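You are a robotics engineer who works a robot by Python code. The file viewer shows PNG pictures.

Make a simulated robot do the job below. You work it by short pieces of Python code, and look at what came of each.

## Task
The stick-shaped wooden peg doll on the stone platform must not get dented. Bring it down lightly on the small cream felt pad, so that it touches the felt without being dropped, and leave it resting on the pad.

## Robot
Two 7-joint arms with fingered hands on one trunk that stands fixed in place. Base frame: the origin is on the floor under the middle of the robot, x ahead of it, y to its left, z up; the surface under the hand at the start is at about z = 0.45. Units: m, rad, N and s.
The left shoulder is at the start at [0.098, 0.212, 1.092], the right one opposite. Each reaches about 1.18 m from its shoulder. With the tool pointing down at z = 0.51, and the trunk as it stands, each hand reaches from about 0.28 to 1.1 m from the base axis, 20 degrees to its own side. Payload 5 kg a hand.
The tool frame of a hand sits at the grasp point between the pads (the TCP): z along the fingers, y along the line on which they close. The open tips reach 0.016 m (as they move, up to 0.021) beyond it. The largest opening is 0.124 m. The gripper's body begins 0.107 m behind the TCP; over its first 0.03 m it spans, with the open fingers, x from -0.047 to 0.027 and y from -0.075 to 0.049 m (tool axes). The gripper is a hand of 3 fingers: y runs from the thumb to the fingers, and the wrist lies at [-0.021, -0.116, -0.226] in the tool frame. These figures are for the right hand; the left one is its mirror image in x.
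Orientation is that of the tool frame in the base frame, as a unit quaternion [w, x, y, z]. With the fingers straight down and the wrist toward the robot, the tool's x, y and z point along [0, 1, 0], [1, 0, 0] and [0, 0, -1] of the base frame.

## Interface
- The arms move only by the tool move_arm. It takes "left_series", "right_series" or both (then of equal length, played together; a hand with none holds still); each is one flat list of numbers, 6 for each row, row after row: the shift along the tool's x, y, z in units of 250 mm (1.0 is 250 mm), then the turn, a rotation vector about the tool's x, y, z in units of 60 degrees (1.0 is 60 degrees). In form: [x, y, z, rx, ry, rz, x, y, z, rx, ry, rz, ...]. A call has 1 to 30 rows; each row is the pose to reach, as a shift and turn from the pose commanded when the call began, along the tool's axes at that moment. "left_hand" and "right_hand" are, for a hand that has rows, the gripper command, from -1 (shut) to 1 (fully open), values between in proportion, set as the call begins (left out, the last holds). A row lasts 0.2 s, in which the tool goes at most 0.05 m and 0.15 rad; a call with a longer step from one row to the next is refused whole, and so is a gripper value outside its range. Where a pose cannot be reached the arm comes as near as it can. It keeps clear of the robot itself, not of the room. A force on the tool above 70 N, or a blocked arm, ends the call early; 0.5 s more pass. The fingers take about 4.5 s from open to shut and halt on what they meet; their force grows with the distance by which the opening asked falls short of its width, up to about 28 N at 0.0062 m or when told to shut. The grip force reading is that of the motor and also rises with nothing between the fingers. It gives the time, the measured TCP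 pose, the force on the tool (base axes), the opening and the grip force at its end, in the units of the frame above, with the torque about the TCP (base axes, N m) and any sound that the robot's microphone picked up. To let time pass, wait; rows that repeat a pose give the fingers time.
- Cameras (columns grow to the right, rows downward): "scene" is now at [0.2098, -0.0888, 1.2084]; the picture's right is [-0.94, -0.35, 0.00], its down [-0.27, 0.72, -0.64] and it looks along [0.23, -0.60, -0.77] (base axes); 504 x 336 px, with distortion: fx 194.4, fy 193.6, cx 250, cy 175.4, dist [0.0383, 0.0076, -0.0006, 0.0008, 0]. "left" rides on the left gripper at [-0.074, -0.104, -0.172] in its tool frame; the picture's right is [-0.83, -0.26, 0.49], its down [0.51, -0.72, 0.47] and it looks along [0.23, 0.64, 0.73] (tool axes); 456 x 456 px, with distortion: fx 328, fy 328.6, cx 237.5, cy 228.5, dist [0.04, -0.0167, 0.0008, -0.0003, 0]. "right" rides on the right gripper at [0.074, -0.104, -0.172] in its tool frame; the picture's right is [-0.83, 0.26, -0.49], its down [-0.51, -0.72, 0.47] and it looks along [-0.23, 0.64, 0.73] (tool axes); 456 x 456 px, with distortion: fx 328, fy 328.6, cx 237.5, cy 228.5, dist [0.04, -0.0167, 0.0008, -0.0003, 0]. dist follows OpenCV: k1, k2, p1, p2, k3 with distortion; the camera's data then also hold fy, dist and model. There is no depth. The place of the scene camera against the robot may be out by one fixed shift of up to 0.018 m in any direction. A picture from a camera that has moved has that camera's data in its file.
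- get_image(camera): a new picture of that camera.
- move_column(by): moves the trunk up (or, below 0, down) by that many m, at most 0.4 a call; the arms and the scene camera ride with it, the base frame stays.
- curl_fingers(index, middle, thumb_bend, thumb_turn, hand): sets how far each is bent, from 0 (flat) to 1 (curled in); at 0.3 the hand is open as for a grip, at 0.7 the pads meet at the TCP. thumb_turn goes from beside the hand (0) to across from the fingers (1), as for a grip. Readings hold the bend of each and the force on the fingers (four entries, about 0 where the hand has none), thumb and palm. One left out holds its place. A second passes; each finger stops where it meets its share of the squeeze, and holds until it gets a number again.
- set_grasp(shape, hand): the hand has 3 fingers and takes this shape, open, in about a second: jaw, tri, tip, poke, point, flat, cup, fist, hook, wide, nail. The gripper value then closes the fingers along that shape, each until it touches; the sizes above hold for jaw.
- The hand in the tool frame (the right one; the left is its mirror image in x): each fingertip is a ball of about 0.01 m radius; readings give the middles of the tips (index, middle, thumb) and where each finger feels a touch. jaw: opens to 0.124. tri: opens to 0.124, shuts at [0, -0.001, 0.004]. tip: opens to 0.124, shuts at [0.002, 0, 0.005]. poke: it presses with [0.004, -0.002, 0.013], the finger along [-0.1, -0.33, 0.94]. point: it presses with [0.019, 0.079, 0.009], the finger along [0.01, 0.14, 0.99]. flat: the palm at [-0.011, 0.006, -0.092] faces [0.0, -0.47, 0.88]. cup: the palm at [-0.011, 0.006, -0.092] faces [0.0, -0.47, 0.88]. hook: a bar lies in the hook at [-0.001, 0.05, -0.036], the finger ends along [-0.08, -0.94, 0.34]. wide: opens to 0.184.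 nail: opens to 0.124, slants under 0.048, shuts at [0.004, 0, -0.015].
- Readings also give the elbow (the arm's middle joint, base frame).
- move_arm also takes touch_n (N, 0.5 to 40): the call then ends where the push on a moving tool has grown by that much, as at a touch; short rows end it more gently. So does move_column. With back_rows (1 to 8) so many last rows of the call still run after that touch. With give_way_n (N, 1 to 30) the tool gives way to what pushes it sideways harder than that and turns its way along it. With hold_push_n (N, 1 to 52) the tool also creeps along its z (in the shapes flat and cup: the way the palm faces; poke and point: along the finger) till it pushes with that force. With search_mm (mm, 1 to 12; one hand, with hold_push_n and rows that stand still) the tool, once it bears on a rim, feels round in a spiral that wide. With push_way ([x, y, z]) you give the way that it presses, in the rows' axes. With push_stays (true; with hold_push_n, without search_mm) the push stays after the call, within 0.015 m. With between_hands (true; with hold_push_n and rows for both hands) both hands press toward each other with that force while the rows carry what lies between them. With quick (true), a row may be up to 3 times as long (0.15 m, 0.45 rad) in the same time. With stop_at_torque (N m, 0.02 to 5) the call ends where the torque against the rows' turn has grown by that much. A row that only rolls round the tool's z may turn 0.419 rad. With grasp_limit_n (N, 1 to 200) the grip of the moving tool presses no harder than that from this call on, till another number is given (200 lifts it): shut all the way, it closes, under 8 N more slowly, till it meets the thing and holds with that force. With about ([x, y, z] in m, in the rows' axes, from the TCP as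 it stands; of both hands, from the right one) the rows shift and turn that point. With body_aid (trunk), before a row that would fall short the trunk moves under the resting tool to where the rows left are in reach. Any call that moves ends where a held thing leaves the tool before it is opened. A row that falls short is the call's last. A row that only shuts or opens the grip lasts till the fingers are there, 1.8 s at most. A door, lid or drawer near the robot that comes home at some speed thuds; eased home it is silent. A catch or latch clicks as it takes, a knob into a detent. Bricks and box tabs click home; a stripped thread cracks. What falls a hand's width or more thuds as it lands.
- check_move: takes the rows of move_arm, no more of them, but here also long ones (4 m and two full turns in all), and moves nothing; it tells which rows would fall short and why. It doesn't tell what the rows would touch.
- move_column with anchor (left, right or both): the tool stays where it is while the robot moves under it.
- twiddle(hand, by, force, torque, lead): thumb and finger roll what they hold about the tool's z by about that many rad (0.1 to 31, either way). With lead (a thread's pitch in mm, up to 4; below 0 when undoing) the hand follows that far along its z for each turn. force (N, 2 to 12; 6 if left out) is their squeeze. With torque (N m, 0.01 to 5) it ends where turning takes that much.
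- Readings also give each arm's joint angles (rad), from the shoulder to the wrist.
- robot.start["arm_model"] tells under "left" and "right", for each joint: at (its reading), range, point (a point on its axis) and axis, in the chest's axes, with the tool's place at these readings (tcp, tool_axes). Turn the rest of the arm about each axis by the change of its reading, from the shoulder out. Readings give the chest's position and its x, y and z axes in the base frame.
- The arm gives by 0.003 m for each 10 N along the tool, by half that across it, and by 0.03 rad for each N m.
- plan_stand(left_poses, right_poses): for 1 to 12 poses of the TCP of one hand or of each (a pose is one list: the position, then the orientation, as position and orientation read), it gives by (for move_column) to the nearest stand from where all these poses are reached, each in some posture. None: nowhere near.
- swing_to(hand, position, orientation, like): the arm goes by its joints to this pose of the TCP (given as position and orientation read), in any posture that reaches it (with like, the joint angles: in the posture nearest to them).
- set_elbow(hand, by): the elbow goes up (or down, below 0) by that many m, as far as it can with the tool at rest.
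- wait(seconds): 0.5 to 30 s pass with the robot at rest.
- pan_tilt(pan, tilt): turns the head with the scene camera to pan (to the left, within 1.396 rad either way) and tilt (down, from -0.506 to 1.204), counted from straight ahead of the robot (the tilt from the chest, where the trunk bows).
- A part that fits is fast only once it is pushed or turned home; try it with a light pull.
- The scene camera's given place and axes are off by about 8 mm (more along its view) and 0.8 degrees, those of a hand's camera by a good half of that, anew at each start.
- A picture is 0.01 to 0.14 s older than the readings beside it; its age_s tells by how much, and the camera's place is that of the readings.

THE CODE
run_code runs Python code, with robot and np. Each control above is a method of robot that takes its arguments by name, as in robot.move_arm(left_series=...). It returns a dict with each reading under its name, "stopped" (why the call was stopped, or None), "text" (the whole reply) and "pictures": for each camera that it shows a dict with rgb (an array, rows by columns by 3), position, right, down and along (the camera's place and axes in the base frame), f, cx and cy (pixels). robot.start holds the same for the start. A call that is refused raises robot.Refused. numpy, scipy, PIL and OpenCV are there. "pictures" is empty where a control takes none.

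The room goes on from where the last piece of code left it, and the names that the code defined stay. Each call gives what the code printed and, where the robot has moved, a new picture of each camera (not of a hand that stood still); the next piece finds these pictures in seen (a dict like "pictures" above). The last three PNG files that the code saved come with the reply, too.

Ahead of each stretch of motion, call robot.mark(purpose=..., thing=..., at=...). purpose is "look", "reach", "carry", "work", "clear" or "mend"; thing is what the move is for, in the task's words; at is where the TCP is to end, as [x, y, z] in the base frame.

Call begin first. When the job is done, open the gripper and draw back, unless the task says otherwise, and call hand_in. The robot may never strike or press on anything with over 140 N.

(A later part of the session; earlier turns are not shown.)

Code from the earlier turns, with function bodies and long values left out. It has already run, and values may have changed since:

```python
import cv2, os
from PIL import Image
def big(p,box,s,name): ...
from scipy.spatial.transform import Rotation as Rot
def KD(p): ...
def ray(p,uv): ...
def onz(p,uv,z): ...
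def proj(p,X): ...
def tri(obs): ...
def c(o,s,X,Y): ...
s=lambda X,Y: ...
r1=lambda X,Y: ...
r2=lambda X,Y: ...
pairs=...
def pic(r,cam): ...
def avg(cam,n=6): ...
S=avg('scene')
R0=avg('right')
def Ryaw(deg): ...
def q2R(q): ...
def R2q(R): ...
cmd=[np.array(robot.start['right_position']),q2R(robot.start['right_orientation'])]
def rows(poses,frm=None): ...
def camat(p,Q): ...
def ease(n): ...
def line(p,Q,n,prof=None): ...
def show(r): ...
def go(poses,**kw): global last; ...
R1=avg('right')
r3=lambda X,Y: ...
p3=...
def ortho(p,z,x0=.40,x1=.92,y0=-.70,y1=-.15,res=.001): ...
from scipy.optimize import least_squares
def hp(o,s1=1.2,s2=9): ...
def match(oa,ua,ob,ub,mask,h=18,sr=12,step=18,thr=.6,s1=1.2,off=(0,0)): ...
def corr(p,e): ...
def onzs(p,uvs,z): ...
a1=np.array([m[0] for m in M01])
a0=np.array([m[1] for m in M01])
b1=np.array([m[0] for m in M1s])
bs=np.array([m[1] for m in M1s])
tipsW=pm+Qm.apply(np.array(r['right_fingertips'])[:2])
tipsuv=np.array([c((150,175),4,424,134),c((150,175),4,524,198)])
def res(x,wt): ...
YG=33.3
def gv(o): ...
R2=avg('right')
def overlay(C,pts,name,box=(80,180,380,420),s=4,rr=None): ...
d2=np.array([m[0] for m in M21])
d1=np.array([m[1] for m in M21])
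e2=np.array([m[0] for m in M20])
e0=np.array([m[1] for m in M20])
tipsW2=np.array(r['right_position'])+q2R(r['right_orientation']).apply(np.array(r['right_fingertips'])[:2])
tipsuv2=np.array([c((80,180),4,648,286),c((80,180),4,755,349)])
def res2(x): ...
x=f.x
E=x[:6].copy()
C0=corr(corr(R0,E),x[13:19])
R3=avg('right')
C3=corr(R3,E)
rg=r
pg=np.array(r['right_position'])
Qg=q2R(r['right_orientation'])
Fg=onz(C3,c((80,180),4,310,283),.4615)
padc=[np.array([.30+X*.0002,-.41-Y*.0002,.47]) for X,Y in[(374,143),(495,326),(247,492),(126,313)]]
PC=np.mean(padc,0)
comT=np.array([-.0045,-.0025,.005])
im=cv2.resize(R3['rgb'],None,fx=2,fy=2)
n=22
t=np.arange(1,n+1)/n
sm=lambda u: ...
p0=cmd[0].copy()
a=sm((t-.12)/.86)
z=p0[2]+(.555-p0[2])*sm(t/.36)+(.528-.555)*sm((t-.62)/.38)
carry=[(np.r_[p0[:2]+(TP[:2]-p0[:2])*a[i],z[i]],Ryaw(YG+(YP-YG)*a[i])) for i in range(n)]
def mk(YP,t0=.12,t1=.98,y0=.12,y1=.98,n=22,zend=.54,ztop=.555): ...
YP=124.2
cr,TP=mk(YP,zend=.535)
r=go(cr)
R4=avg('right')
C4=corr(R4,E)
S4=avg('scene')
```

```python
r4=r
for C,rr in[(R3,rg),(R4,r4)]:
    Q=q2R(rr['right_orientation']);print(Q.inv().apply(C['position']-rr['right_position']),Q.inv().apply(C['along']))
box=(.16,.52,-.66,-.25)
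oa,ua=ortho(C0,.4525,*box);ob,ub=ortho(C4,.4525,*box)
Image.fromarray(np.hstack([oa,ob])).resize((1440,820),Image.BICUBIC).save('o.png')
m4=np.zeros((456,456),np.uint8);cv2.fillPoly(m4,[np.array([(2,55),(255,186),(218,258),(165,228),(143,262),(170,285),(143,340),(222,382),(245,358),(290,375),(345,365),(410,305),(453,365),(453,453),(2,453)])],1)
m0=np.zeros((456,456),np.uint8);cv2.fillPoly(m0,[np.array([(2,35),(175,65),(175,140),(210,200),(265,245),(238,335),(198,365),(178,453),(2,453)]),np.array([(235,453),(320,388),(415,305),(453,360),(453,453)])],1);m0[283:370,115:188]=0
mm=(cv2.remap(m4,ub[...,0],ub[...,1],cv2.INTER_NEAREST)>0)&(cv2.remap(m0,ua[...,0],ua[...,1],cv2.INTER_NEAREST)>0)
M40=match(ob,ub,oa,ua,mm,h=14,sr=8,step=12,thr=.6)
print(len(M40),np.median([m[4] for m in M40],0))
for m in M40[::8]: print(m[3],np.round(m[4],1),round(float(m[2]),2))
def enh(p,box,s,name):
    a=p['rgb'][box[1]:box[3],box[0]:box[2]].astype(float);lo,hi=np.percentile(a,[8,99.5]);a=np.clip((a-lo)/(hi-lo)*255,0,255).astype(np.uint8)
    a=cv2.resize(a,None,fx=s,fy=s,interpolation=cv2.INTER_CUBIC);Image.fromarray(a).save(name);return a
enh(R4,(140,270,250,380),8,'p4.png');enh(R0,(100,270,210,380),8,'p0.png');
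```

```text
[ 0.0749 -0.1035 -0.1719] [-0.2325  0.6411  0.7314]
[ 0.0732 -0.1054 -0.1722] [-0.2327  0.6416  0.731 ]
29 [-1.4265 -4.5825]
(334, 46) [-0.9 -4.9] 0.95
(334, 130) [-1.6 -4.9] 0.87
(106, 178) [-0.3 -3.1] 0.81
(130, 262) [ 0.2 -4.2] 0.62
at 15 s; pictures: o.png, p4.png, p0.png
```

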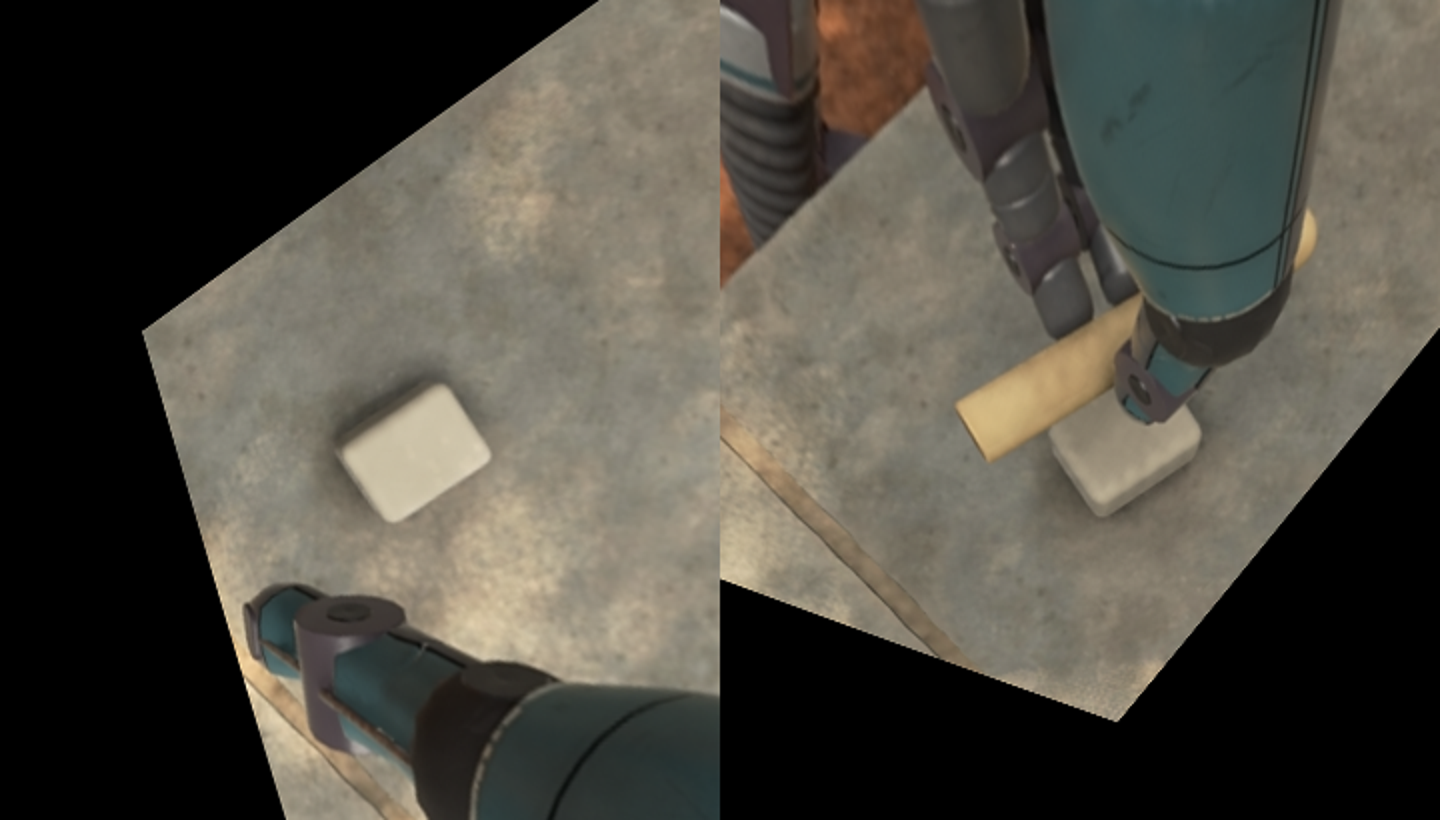

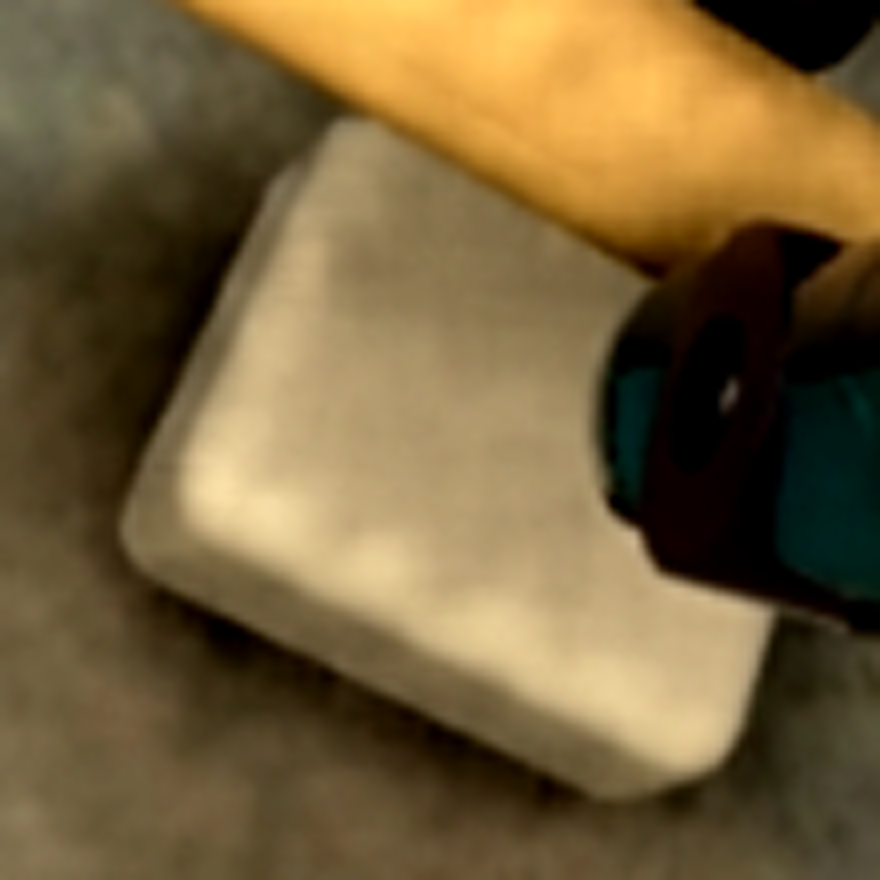

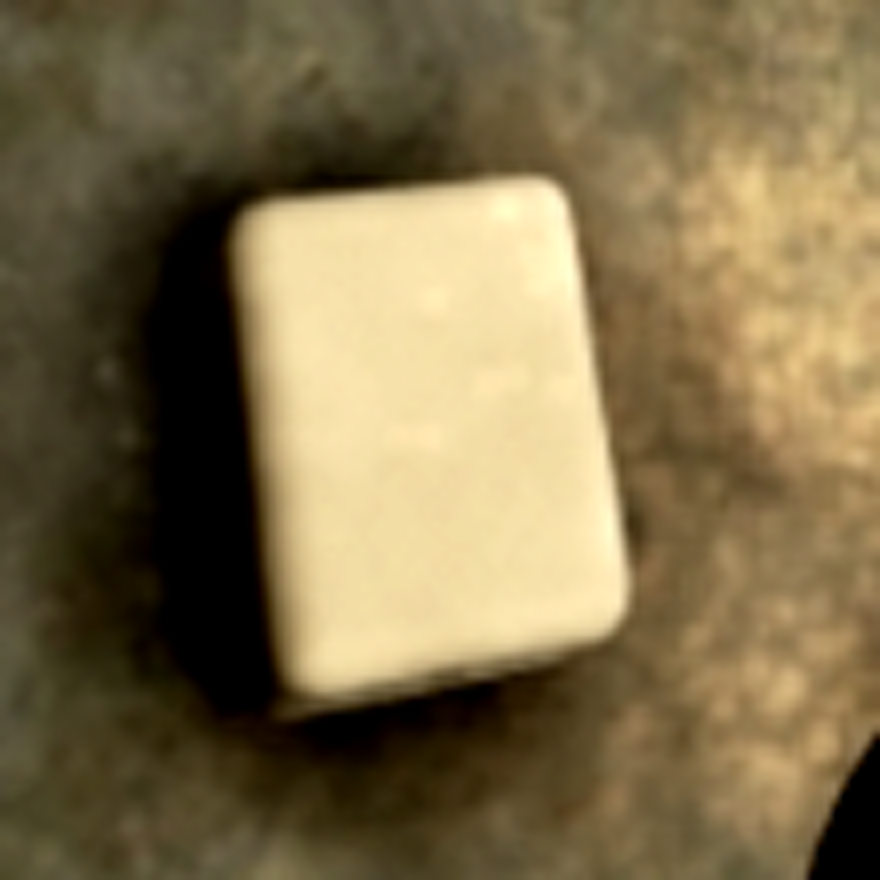

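```python
g4=np.array([m[0] for m in M40]);g0=np.array([m[1] for m in M40])
sil4=[c((140,270),8,*p) for p in[(268,190),(200,345),(130,505),(160,587),(370,690),(570,787),(120,540),(620,800),(680,785),(745,715),(772,625),(335,122)]]
sil0=[c((100,270),8,*p) for p in[(280,196),(400,186),(510,177),(562,187),(574,230),(600,400),(627,560),(622,622),(320,717),(450,686),(580,648),(197,290),(215,480),(240,670)]]
def boxd(C,uvs,b,z):
    cx,cy,yaw,L,W,Hh,rr=b;out=[]
    Rz=Rot.from_euler('z',yaw).as_matrix();cen=np.array([cx,cy,z+Hh/2]);half=np.array([L,W,Hh])/2-rr
    for uv in uvs:
        o,d=ray(C,uv);t0=np.dot(cen-o,d);ts=t0+np.linspace(-.05,.05,1001)
        q=np.abs((o+ts[:,None]*d-cen)@Rz)-half
        out.append((np.linalg.norm(np.maximum(q,0),axis=1)+np.minimum(q.max(1),0)).min()-rr)
    return np.array(out)
def cams(x): return [corr(corr(R_,x[:6]),x[13+6*i:19+6*i]) for i,R_ in enumerate((R0,R1,R2,R4))]
def res3(x):
    e=x[:6];es=x[6:12];z=x[12];C0,C1,C2,C4=cams(x);CS=corr(S,es);b=x[37:]
    pr=lambda A,a,B,b_,s:((proj(B,onzs(A,a,z))-b_)/s).ravel()
    return np.r_[pr(C1,a1,C0,a0,1),pr(C1,b1,CS,bs,.7),pr(C2,d2,C1,d1,1),pr(C2,e2,C0,e0,1),pr(C4,g4,C0,g0,.7),e[:3]/.003,e[3:]/.005,es[:3]/.012,es[3:]/.009,
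      (x[13:37].reshape(4,6)/np.array([.0006]*3+[.0015]*3)).ravel(),((proj(C2,tipsW2)-tipsuv2)/2).ravel(),((proj(C1,tipsW)-tipsuv)/3).ravel(),(z-.4513)/.001,boxd(C4,sil4,b,z)/.0004,boxd(C0,sil0,b,z)/.0005,(b[6]-.004)/.002]
f=least_squares(res3,np.r_[x[:13],np.zeros(24),.362,-.474,.6,.059,.043,.02,.004],loss='soft_l1',x_scale=.01);y=f.x
sd=np.sqrt(np.diag(np.linalg.inv(f.jac.T@f.jac)))
print(y[:13],y[13:37].reshape(4,6),y[37:],sd[37:],np.degrees(y[39]),f.cost,f.fun[-27:])
E=y[:6].copy();C0,C1,C2,C4=cams(y);ZS=y[12]
print(tri([(C0,pairs['foot'][1]),(C1,p3['foot']),(C2,c((80,180),4,260,332))]),tri([(C0,pairs['head'][1]),(C1,p3['head'])]))
a_=enh(R3,(140,220,350,380),4,'a.png');b_=enh(R4,(140,220,350,380),4,'a.png');Image.fromarray(np.vstack([a_,b_])).save('a.png')
```

```text
[ 0.0012  0.0038  0.0029 -0.0062 -0.0047 -0.005  -0.0063  0.0069  0.0122
 -0.0013 -0.005  -0.0069  0.4514] [[ 0.0002 -0.0002 -0.0003  0.0008  0.0001 -0.0004]
 [-0.     -0.0001 -0.0003 -0.     -0.0004  0.0014]
 [-0.      0.0001  0.0002 -0.0005 -0.0001 -0.0004]
 [-0.0001  0.0002  0.0009 -0.0006  0.0001 -0.0006]] [ 0.3622 -0.4747  0.6015  0.0591  0.0442  0.0251  0.0052] [0.0006 0.0007 0.0082 0.0007 0.0007 0.0009 0.001 ] 34.46605543531204 82.82896481414829 [ 0.1923 -0.5321 -1.2437 -0.1113  0.264   0.2951 -0.4144 -0.5302  0.3409
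 -0.312   0.1551  0.4892  0.6002  0.0212 -0.5652  0.3115  0.3689 -0.3421
 -0.3317  0.0857  1.3291  0.6368 -0.2298 -0.173   0.4566 -0.5772  0.575 ]
(array([ 0.6509, -0.3936,  0.4615]), [0.0, 0.0002, 0.0002]) (array([ 0.7202, -0.4997,  0.4629]), [0.0004, 0.0004])
at 15 s; pictures: a.png
```

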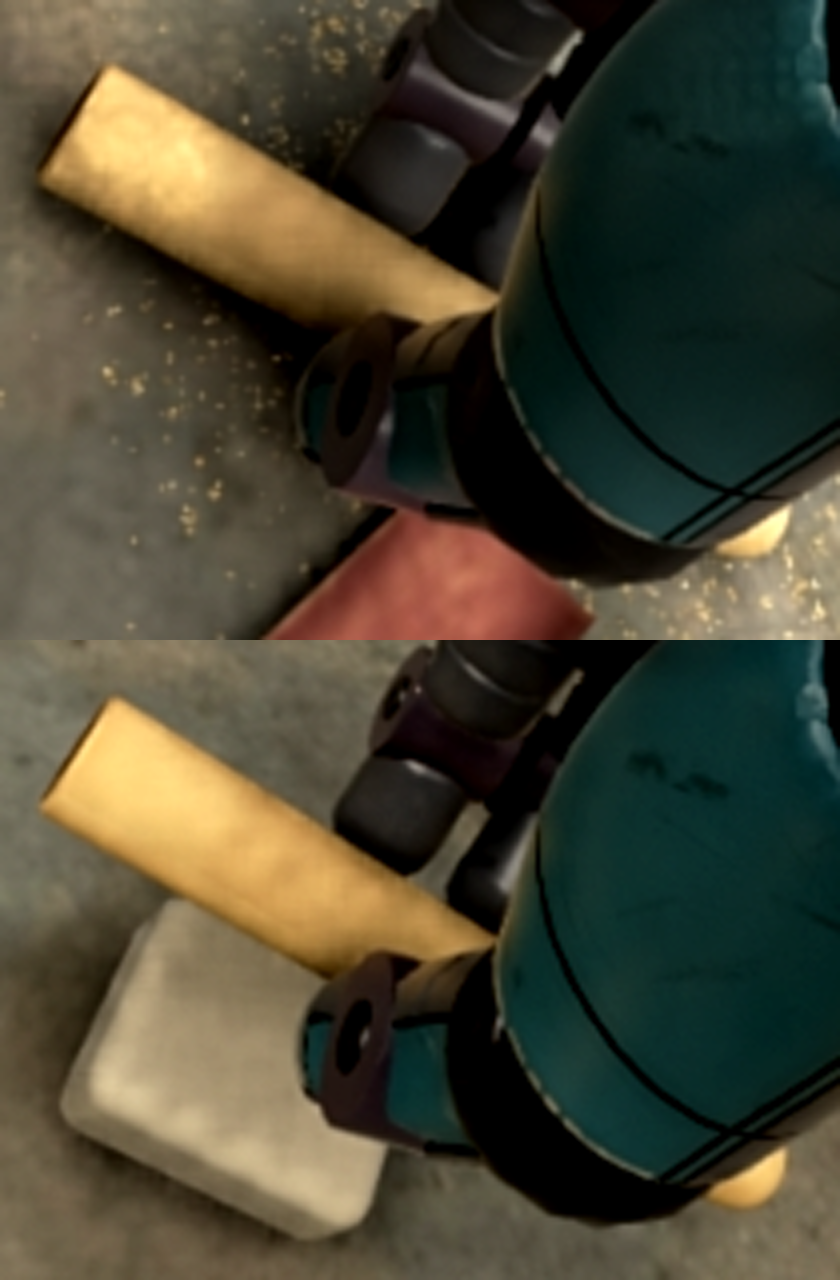

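```python
PC=np.array([y[37],y[38],ZS+y[42]]);YP=125.8
TP=PC-Ryaw(YP).apply(comT);print(TP,cmd[0])
zs=[.532,.527,.522,.517,.512,.507,.503,.500,.498,.4965,.4955,.4947]+list(np.arange(.4941,.4862,-.0005))
p0=cmd[0].copy();a=sm(np.arange(1,len(zs)+1)/7)
poses=[(np.r_[p0[:2]+(TP[:2]-p0[:2])*a[i],z],Ryaw(124.2+(YP-124.2)*a[i])) for i,z in enumerate(zs)]
robot.mark(purpose='carry',thing='wooden peg doll',at=[float(TP[0]),float(TP[1]),.491])
r=go(poses,touch_n=1.0)
R5=avg('right');C5=corr(R5,E);S5=avg('scene')
overlay(C5,[PC],'r.png',rr=r)
big(S5,(200,150,300,240),8,'s.png')
```

```text
[ 0.3571 -0.4753  0.4815] [ 0.357  -0.4742  0.535 ]
time_s: 18.7
right_position: [0.3567, -0.4745, 0.4925]
right_orientation: [0.002, -0.308, 0.952, 0.002]
right_force: [-0.1, 0.2, 0.1]
right_wrist_torque: [0.02, -0.01, -0.01]
right_opening: 0.0163
right_gripper_force: 5.1
right_shape: jaw
right_bend: [0.67, 0.66, 0.63, 1.0]
right_finger forces: [2.7, 2.4, 0.0, 0.0, 5.3, 0.0]
right_fingertips: [[0.0076, 0.0164, 0.0044], [-0.0161, 0.0153, 0.0054], [0.0018, -0.0196, 0.0028]]
right_touch: [[0.0087, 0.0084, 0.0063], [-0.0166, 0.0071, 0.0057], [0.0002, -0.012, 0.0053]]
right_joint angles: [-0.841, 1.752, 0.524, 1.843, 2.121, -0.901, -2.239]
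right_elbow: [0.2036, -0.6776, 1.0731]
right joints allow a turn about the tool's z of: [1.396, -3.665]
trunk travel left (down, up): [-0.281, 0.283]
chest position: [0.0825, 0.0, 1.1041]
chest axes: [[0.8103, 0.0, -0.586], [0.0, 1.0, 0.0], [0.586, 0.0, 0.8103]]
head pan, tilt: [-1.21, 0.876]
stopped in row 18 (right hand): the force on the tool changed by as much as was asked; the commanded pose now lies on the row's line, as far along as the tool got
at 19 s; pictures: scene, right, r.png, s.png
```

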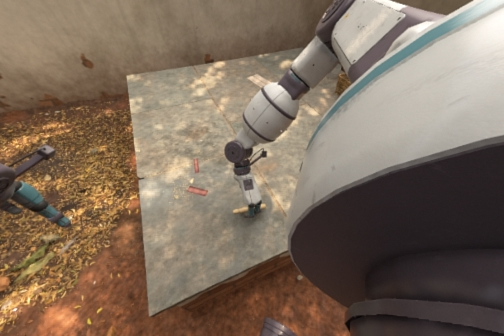

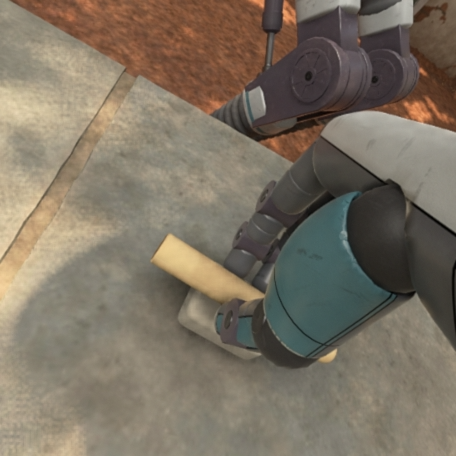

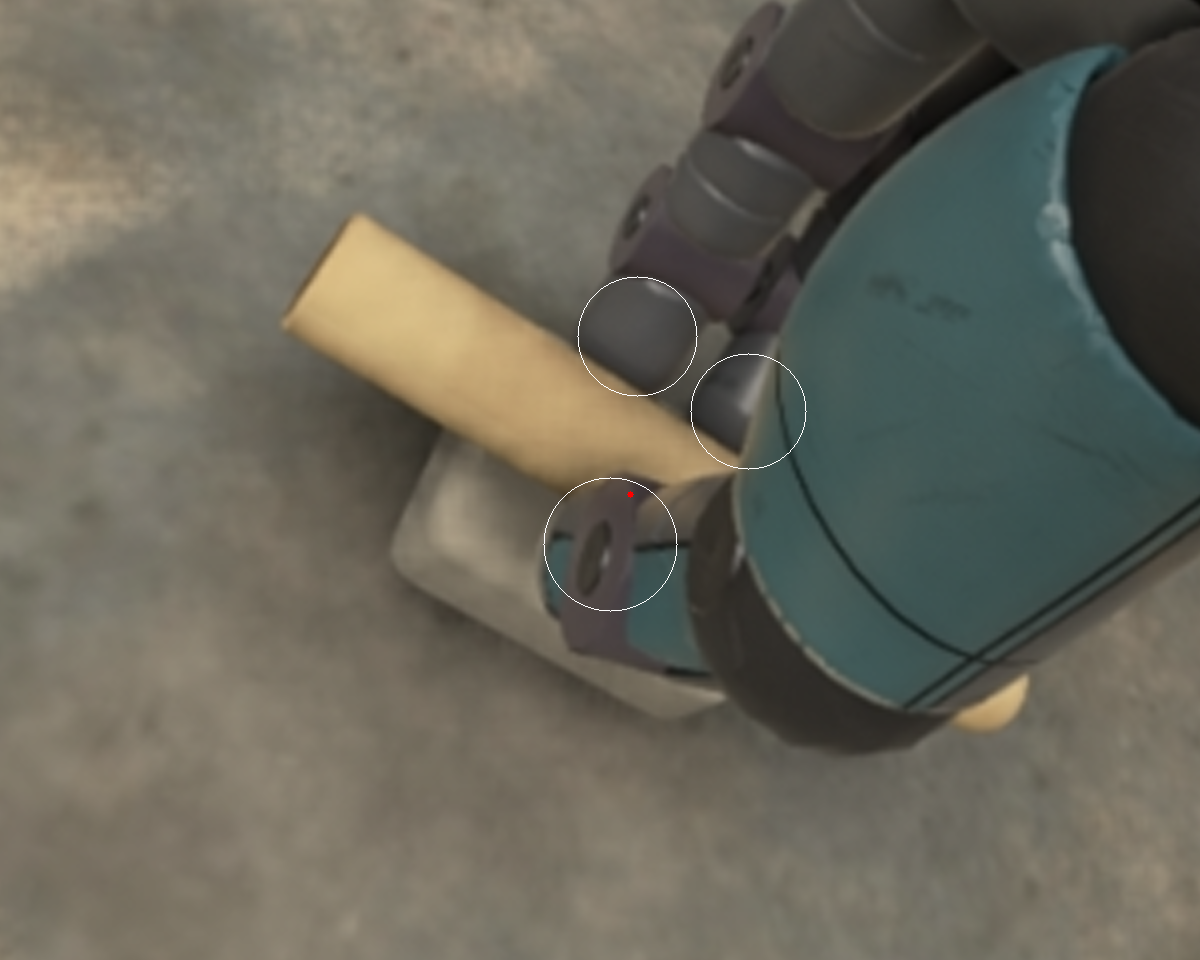

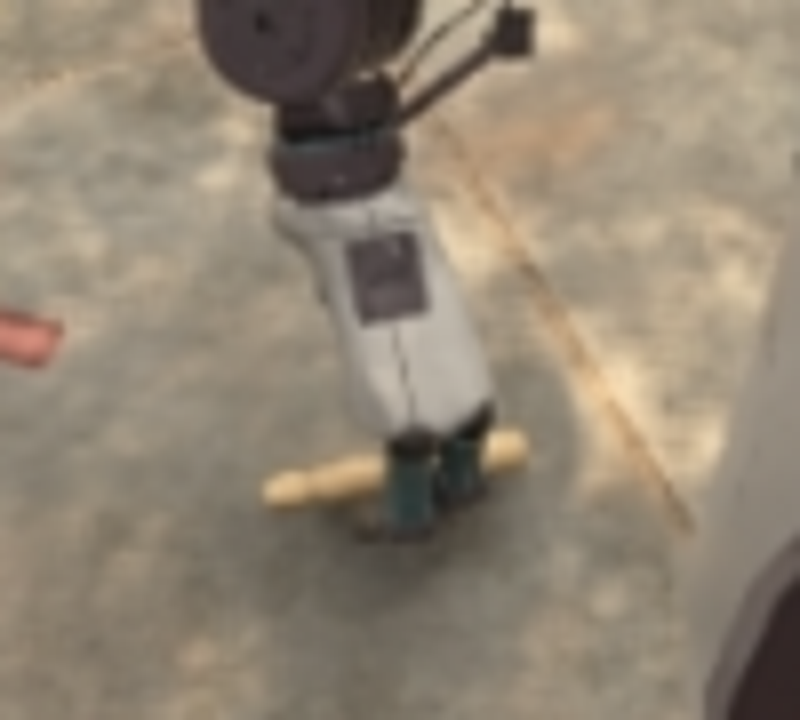

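```python
r=robot.wait(seconds=1.0)
print('\n'.join(l for l in r['text'].split('\n') if 'force' in l or 'right_pos' in l or 'right_touch' in l or 'torque' in l))
```

```text
left_force: [0.0, 0.0, -0.2]
left_mean force: [0.05, -0.06, -0.22]
left_wrist_torque: [0.02, 0.0, -0.01]
left_gripper_force: 0.0
left_finger forces: [0.1, 0.0, 0.0, 0.0, 0.0, 0.0]
right_position: [0.3567, -0.4745, 0.4925]
right_force: [0.6, 0.1, 0.6]
right_mean force: [-0.12, -0.16, 0.26]
right_wrist_torque: [0.01, -0.05, 0.0]
right_gripper_force: 4.8
right_finger forces: [2.8, 2.5, 0.1, 0.1, 5.2, 0.1]
right_touch: [[0.0091, 0.0072, 0.0056], [-0.0164, 0.007, 0.0066], [0.0008, -0.0125, 0.0043]]
at 20 s; pictures: scene
```

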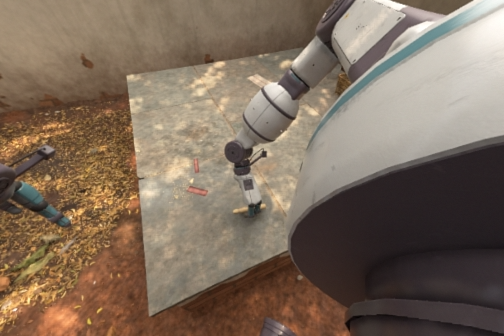

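```python
poses=[(cmd[0]+np.array([0,0,-d]),cmd[1]) for d in(.0003,.0006,.0008,.0008,.0008,.0008)]
r=go(poses,touch_n=3)
R6=avg('right');C6=corr(R6,E)
a_=enh(R5,(140,220,350,380),4,'a.png');b_=enh(R6,(140,220,350,380),4,'a.png');Image.fromarray(np.vstack([a_,b_])).save('a.png')
```

```text
time_s: 21.1
right_position: [0.3567, -0.4744, 0.4924]
right_orientation: [0.002, -0.308, 0.952, 0.002]
right_force: [-0.4, -0.4, 1.2]
right_mean force: [-0.09, -0.01, 0.98]
right_wrist_torque: [-0.03, 0.04, 0.03]
right_opening: 0.0163
right_gripper_force: 4.8
right_shape: jaw
right_bend: [0.67, 0.66, 0.63, 1.0]
right_finger forces: [2.9, 2.5, 0.1, 0.0, 5.4, 0.0]
right_fingertips: [[0.0076, 0.0164, 0.0044], [-0.0161, 0.0153, 0.0054], [0.0018, -0.0196, 0.0028]]
right_touch: [[0.0091, 0.0071, 0.0062], [-0.0164, 0.0074, 0.0061], [0.0003, -0.0121, 0.0051]]
right_joint angles: [-0.843, 1.752, 0.524, 1.843, 2.121, -0.899, -2.239]
right_elbow: [0.2036, -0.6776, 1.0731]
right joints allow a turn about the tool's z of: [1.396, -3.665]
trunk travel left (down, up): [-0.281, 0.283]
chest position: [0.0824, 0.0, 1.1041]
chest axes: [[0.8103, 0.0, -0.586], [0.0, 1.0, 0.0], [0.586, 0.0, 0.8103]]
head pan, tilt: [-1.21, 0.876]
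at 21 s; pictures: scene, a.png
```

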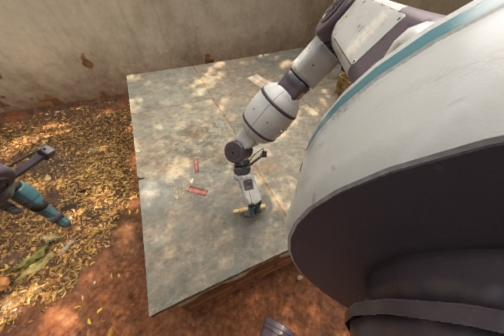

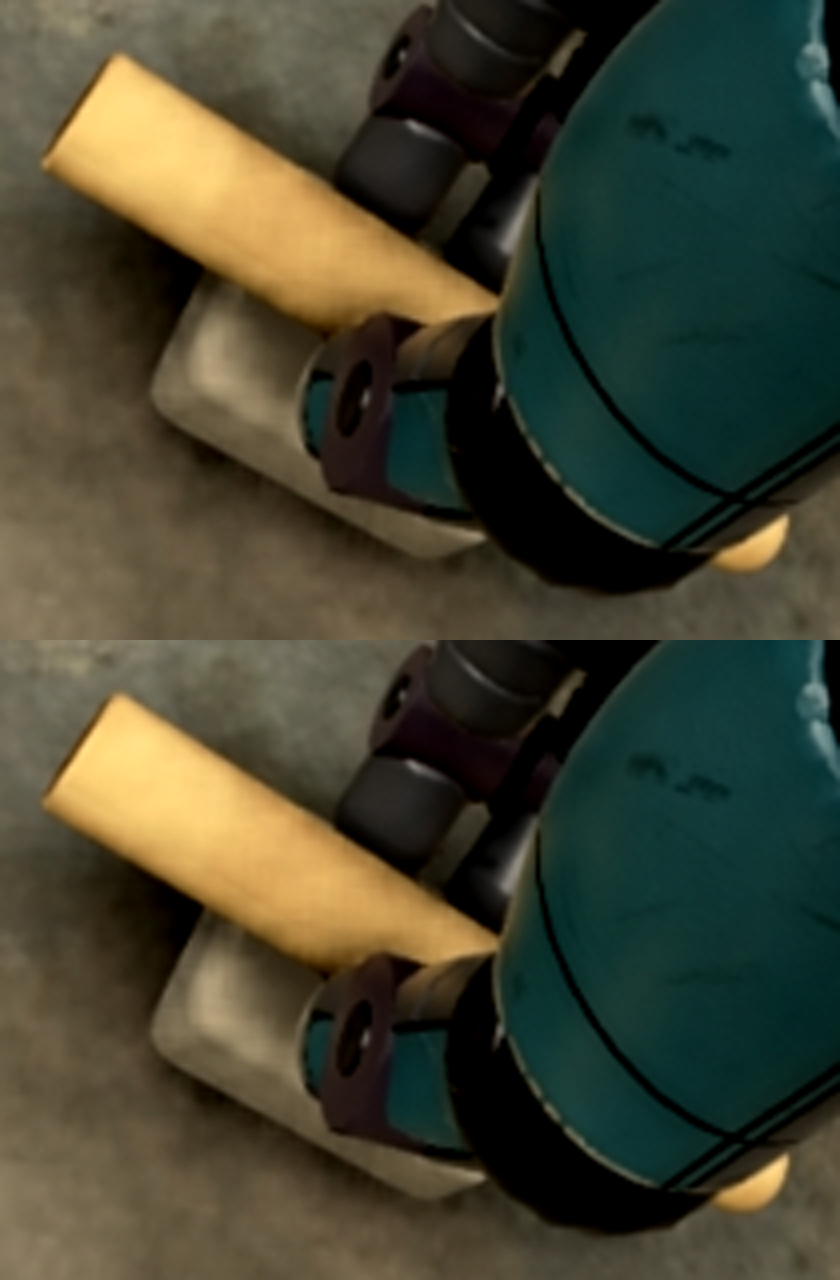

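```python
robot.mark(purpose='clear',thing='wooden peg doll',at=[float(TP[0]),float(TP[1]),.493])
poses=[(cmd[0]+np.array([0,0,d]),cmd[1]) for d in(.0002,.0004,.0007,.001,.001,.001)]
r=go(poses,right_hand=gv(.031))
Ra=pic(robot.get_image(camera='right'),'right')
R7=avg('right')
a_=enh(R6,(140,220,350,380),4,'a.png');b_=enh(R7,(140,220,350,380),4,'a.png');Image.fromarray(np.vstack([a_,b_])).save('a.png')
```

```text
time_s: 23.5
right_position: [0.3569, -0.4746, 0.4926]
right_orientation: [0.002, -0.308, 0.952, 0.002]
right_force: [-0.3, -0.4, -0.5]
right_mean force: [0.17, 0.35, 0.24]
right_wrist_torque: [0.0, -0.03, 0.02]
right_opening: 0.0308
right_gripper_force: 0.0
right_shape: jaw
right_bend: [0.6, 0.59, 0.6, 1.0]
right_finger forces: [0.0, 0.0, 0.0, 0.0, 0.0, 0.0]
right_fingertips: [[0.0079, 0.0243, 0.0052], [-0.0157, 0.0262, 0.006], [0.0, -0.0259, 0.0031]]
right_joint angles: [-0.841, 1.752, 0.524, 1.843, 2.121, -0.901, -2.239]
right_elbow: [0.2036, -0.6776, 1.0731]
right joints allow a turn about the tool's z of: [1.396, -3.665]
trunk travel left (down, up): [-0.281, 0.283]
chest position: [0.0825, 0.0, 1.1041]
chest axes: [[0.8103, 0.0, -0.586], [0.0, 1.0, 0.0], [0.586, 0.0, 0.8103]]
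head pan, tilt: [-1.21, 0.876]
at 24 s; pictures: scene, right, a.png
```

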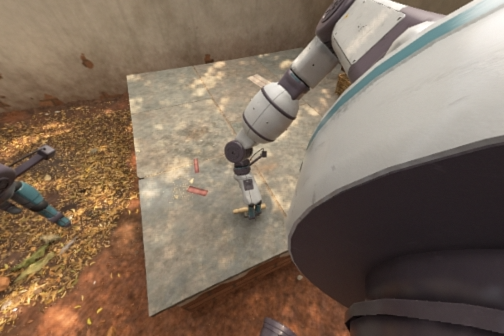

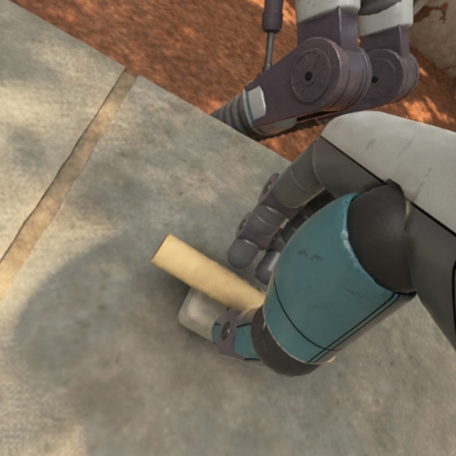

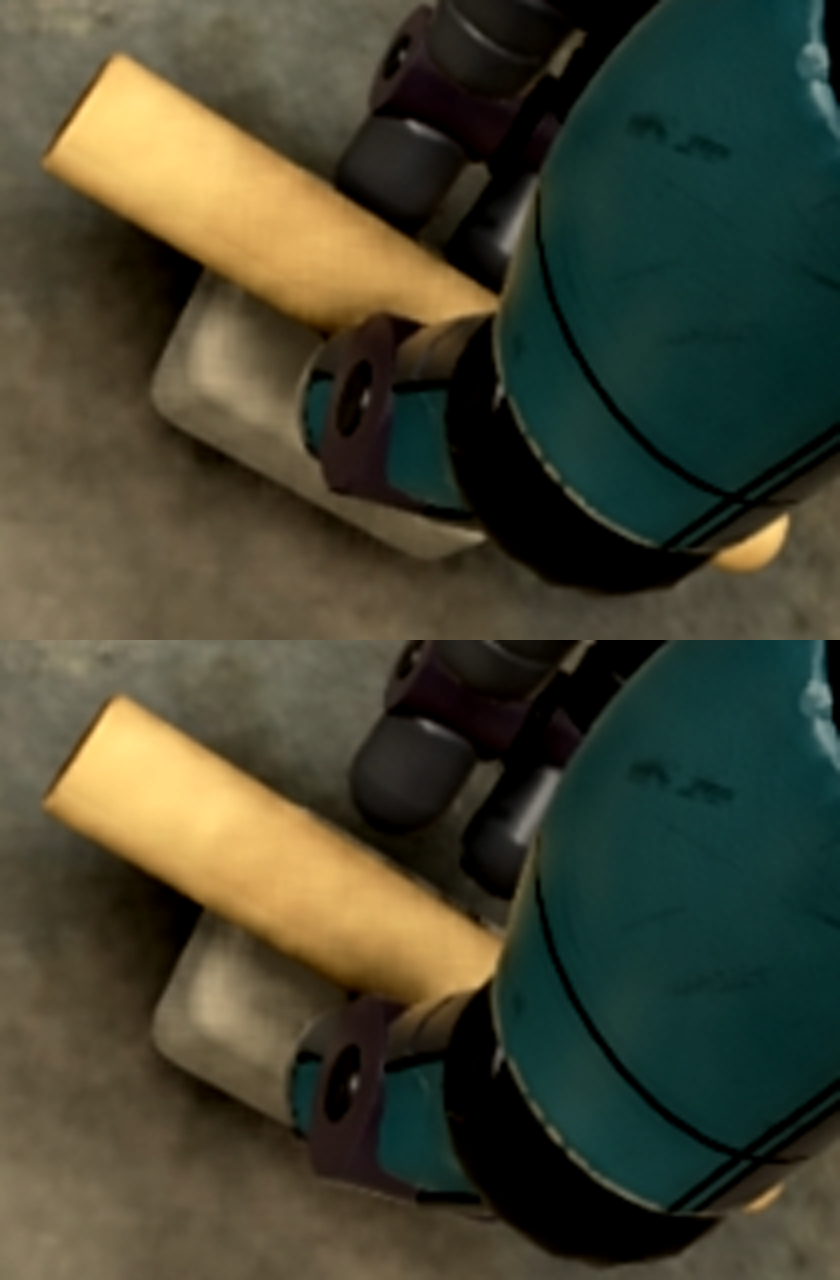

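```python
up=cmd[0]+np.array([0,0,.14])
robot.mark(purpose='clear',thing='wooden peg doll',at=[float(v) for v in up])
poses=line(up,cmd[1],12)
chk=robot.check_move(right_series=rows(poses))['text'];print(chk)
if 'every row' in chk:
    r=go(poses,right_hand=1)
R8=avg('right');C8=corr(R8,E);S8=avg('scene')
big(R8,(60,270,260,420),5,'r.png');big(S8,(200,165,300,245),8,'s.png')
```

```text
every row is in reach
right fingertips at the last pose, as now bent (base frame): [[0.336, -0.459, 0.628], [0.355, -0.444, 0.628], [0.372, -0.496, 0.63]]
time_s: 26.2
right_position: [0.3558, -0.4756, 0.6324]
right_orientation: [0.001, -0.307, 0.952, 0.002]
right_force: [0.3, 0.7, 0.5]
right_wrist_torque: [0.01, 0.01, -0.03]
right_opening: 0.1172
right_gripper_force: 0.0
right_shape: jaw
right_bend: [0.31, 0.3, 0.34, 1.0]
right_finger forces: [0.1, 0.1, 0.1, 0.0, 0.1, 0.0]
right_fingertips: [[0.0093, 0.0702, 0.004], [-0.0171, 0.0728, 0.0049], [0.0001, -0.0721, 0.0014]]
right_joint angles: [-0.555, 1.421, 0.677, 2.049, 1.915, -1.358, -1.984]
right_elbow: [0.06, -0.6891, 1.046]
right joints allow a turn about the tool's z of: [2.618, -2.618]
trunk travel left (down, up): [-0.281, 0.283]
chest position: [0.0824, 0.0, 1.1041]
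chest axes: [[0.8103, 0.0, -0.586], [0.0, 1.0, 0.0], [0.586, 0.0, 0.8103]]
head pan, tilt: [-1.21, 0.876]
at 28 s; pictures: scene, right, r.png, s.png
```

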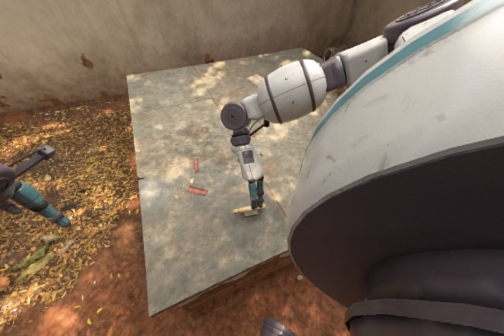

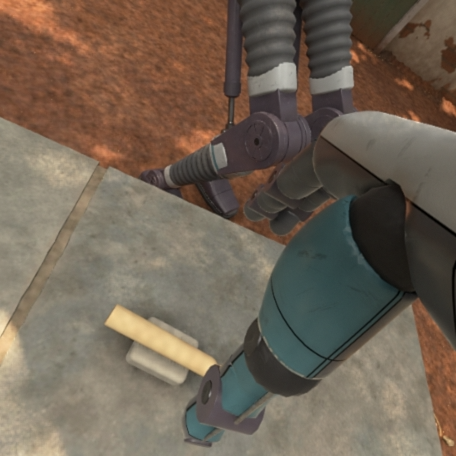

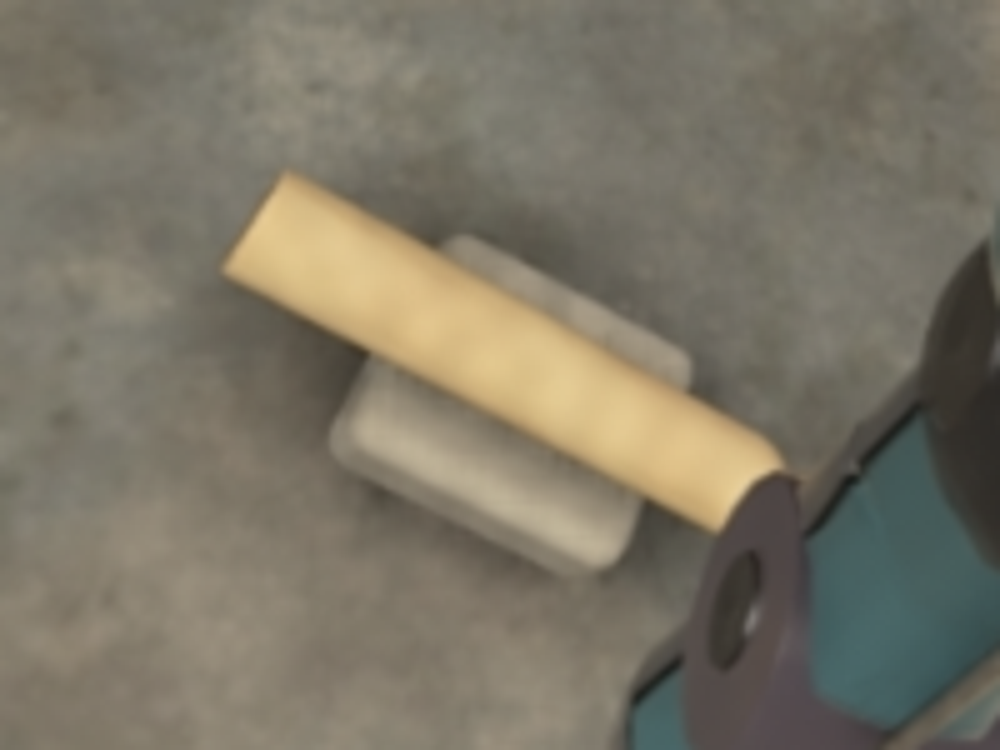

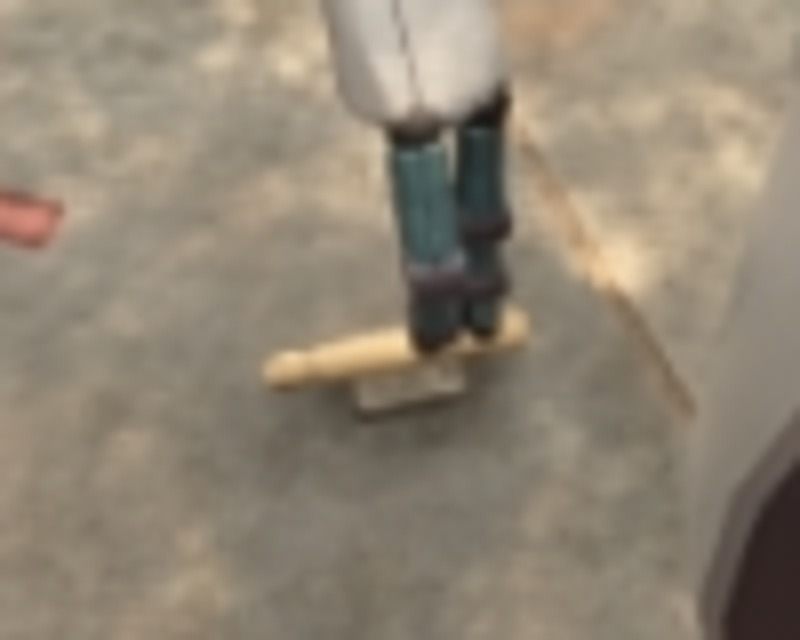

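```python
import time;time.sleep(2)
R9=avg('right')
def cen(p):
    g=p['rgb'][295:385,95:198].astype(float);m=(g[...,0]-g[...,2])>60;return np.argwhere(m).mean(0),m.sum()
print(cen(R8),cen(R9))
Ff=onz(C8,c((60,270),5,254,220),PC[2]+.01);Mf=onz(C8,c((60,270),5,700,462),PC[2]+.01);d=(Mf-Ff)/np.linalg.norm(Mf-Ff)
print('balance point off pad centre',Ff+.064*d-PC,np.degrees(np.arctan2(d[1],d[0])))
```

```text
(array([42.0745, 58.1301]), np.int64(2175)) (array([42.0554, 58.0454]), np.int64(2183))
balance point off pad centre [0.     0.0018 0.01  ] 33.387720005968355
at 31 s; pictures: none, as the robot has not moved
```

Request:
hand_in()

```text
Handed in.
```

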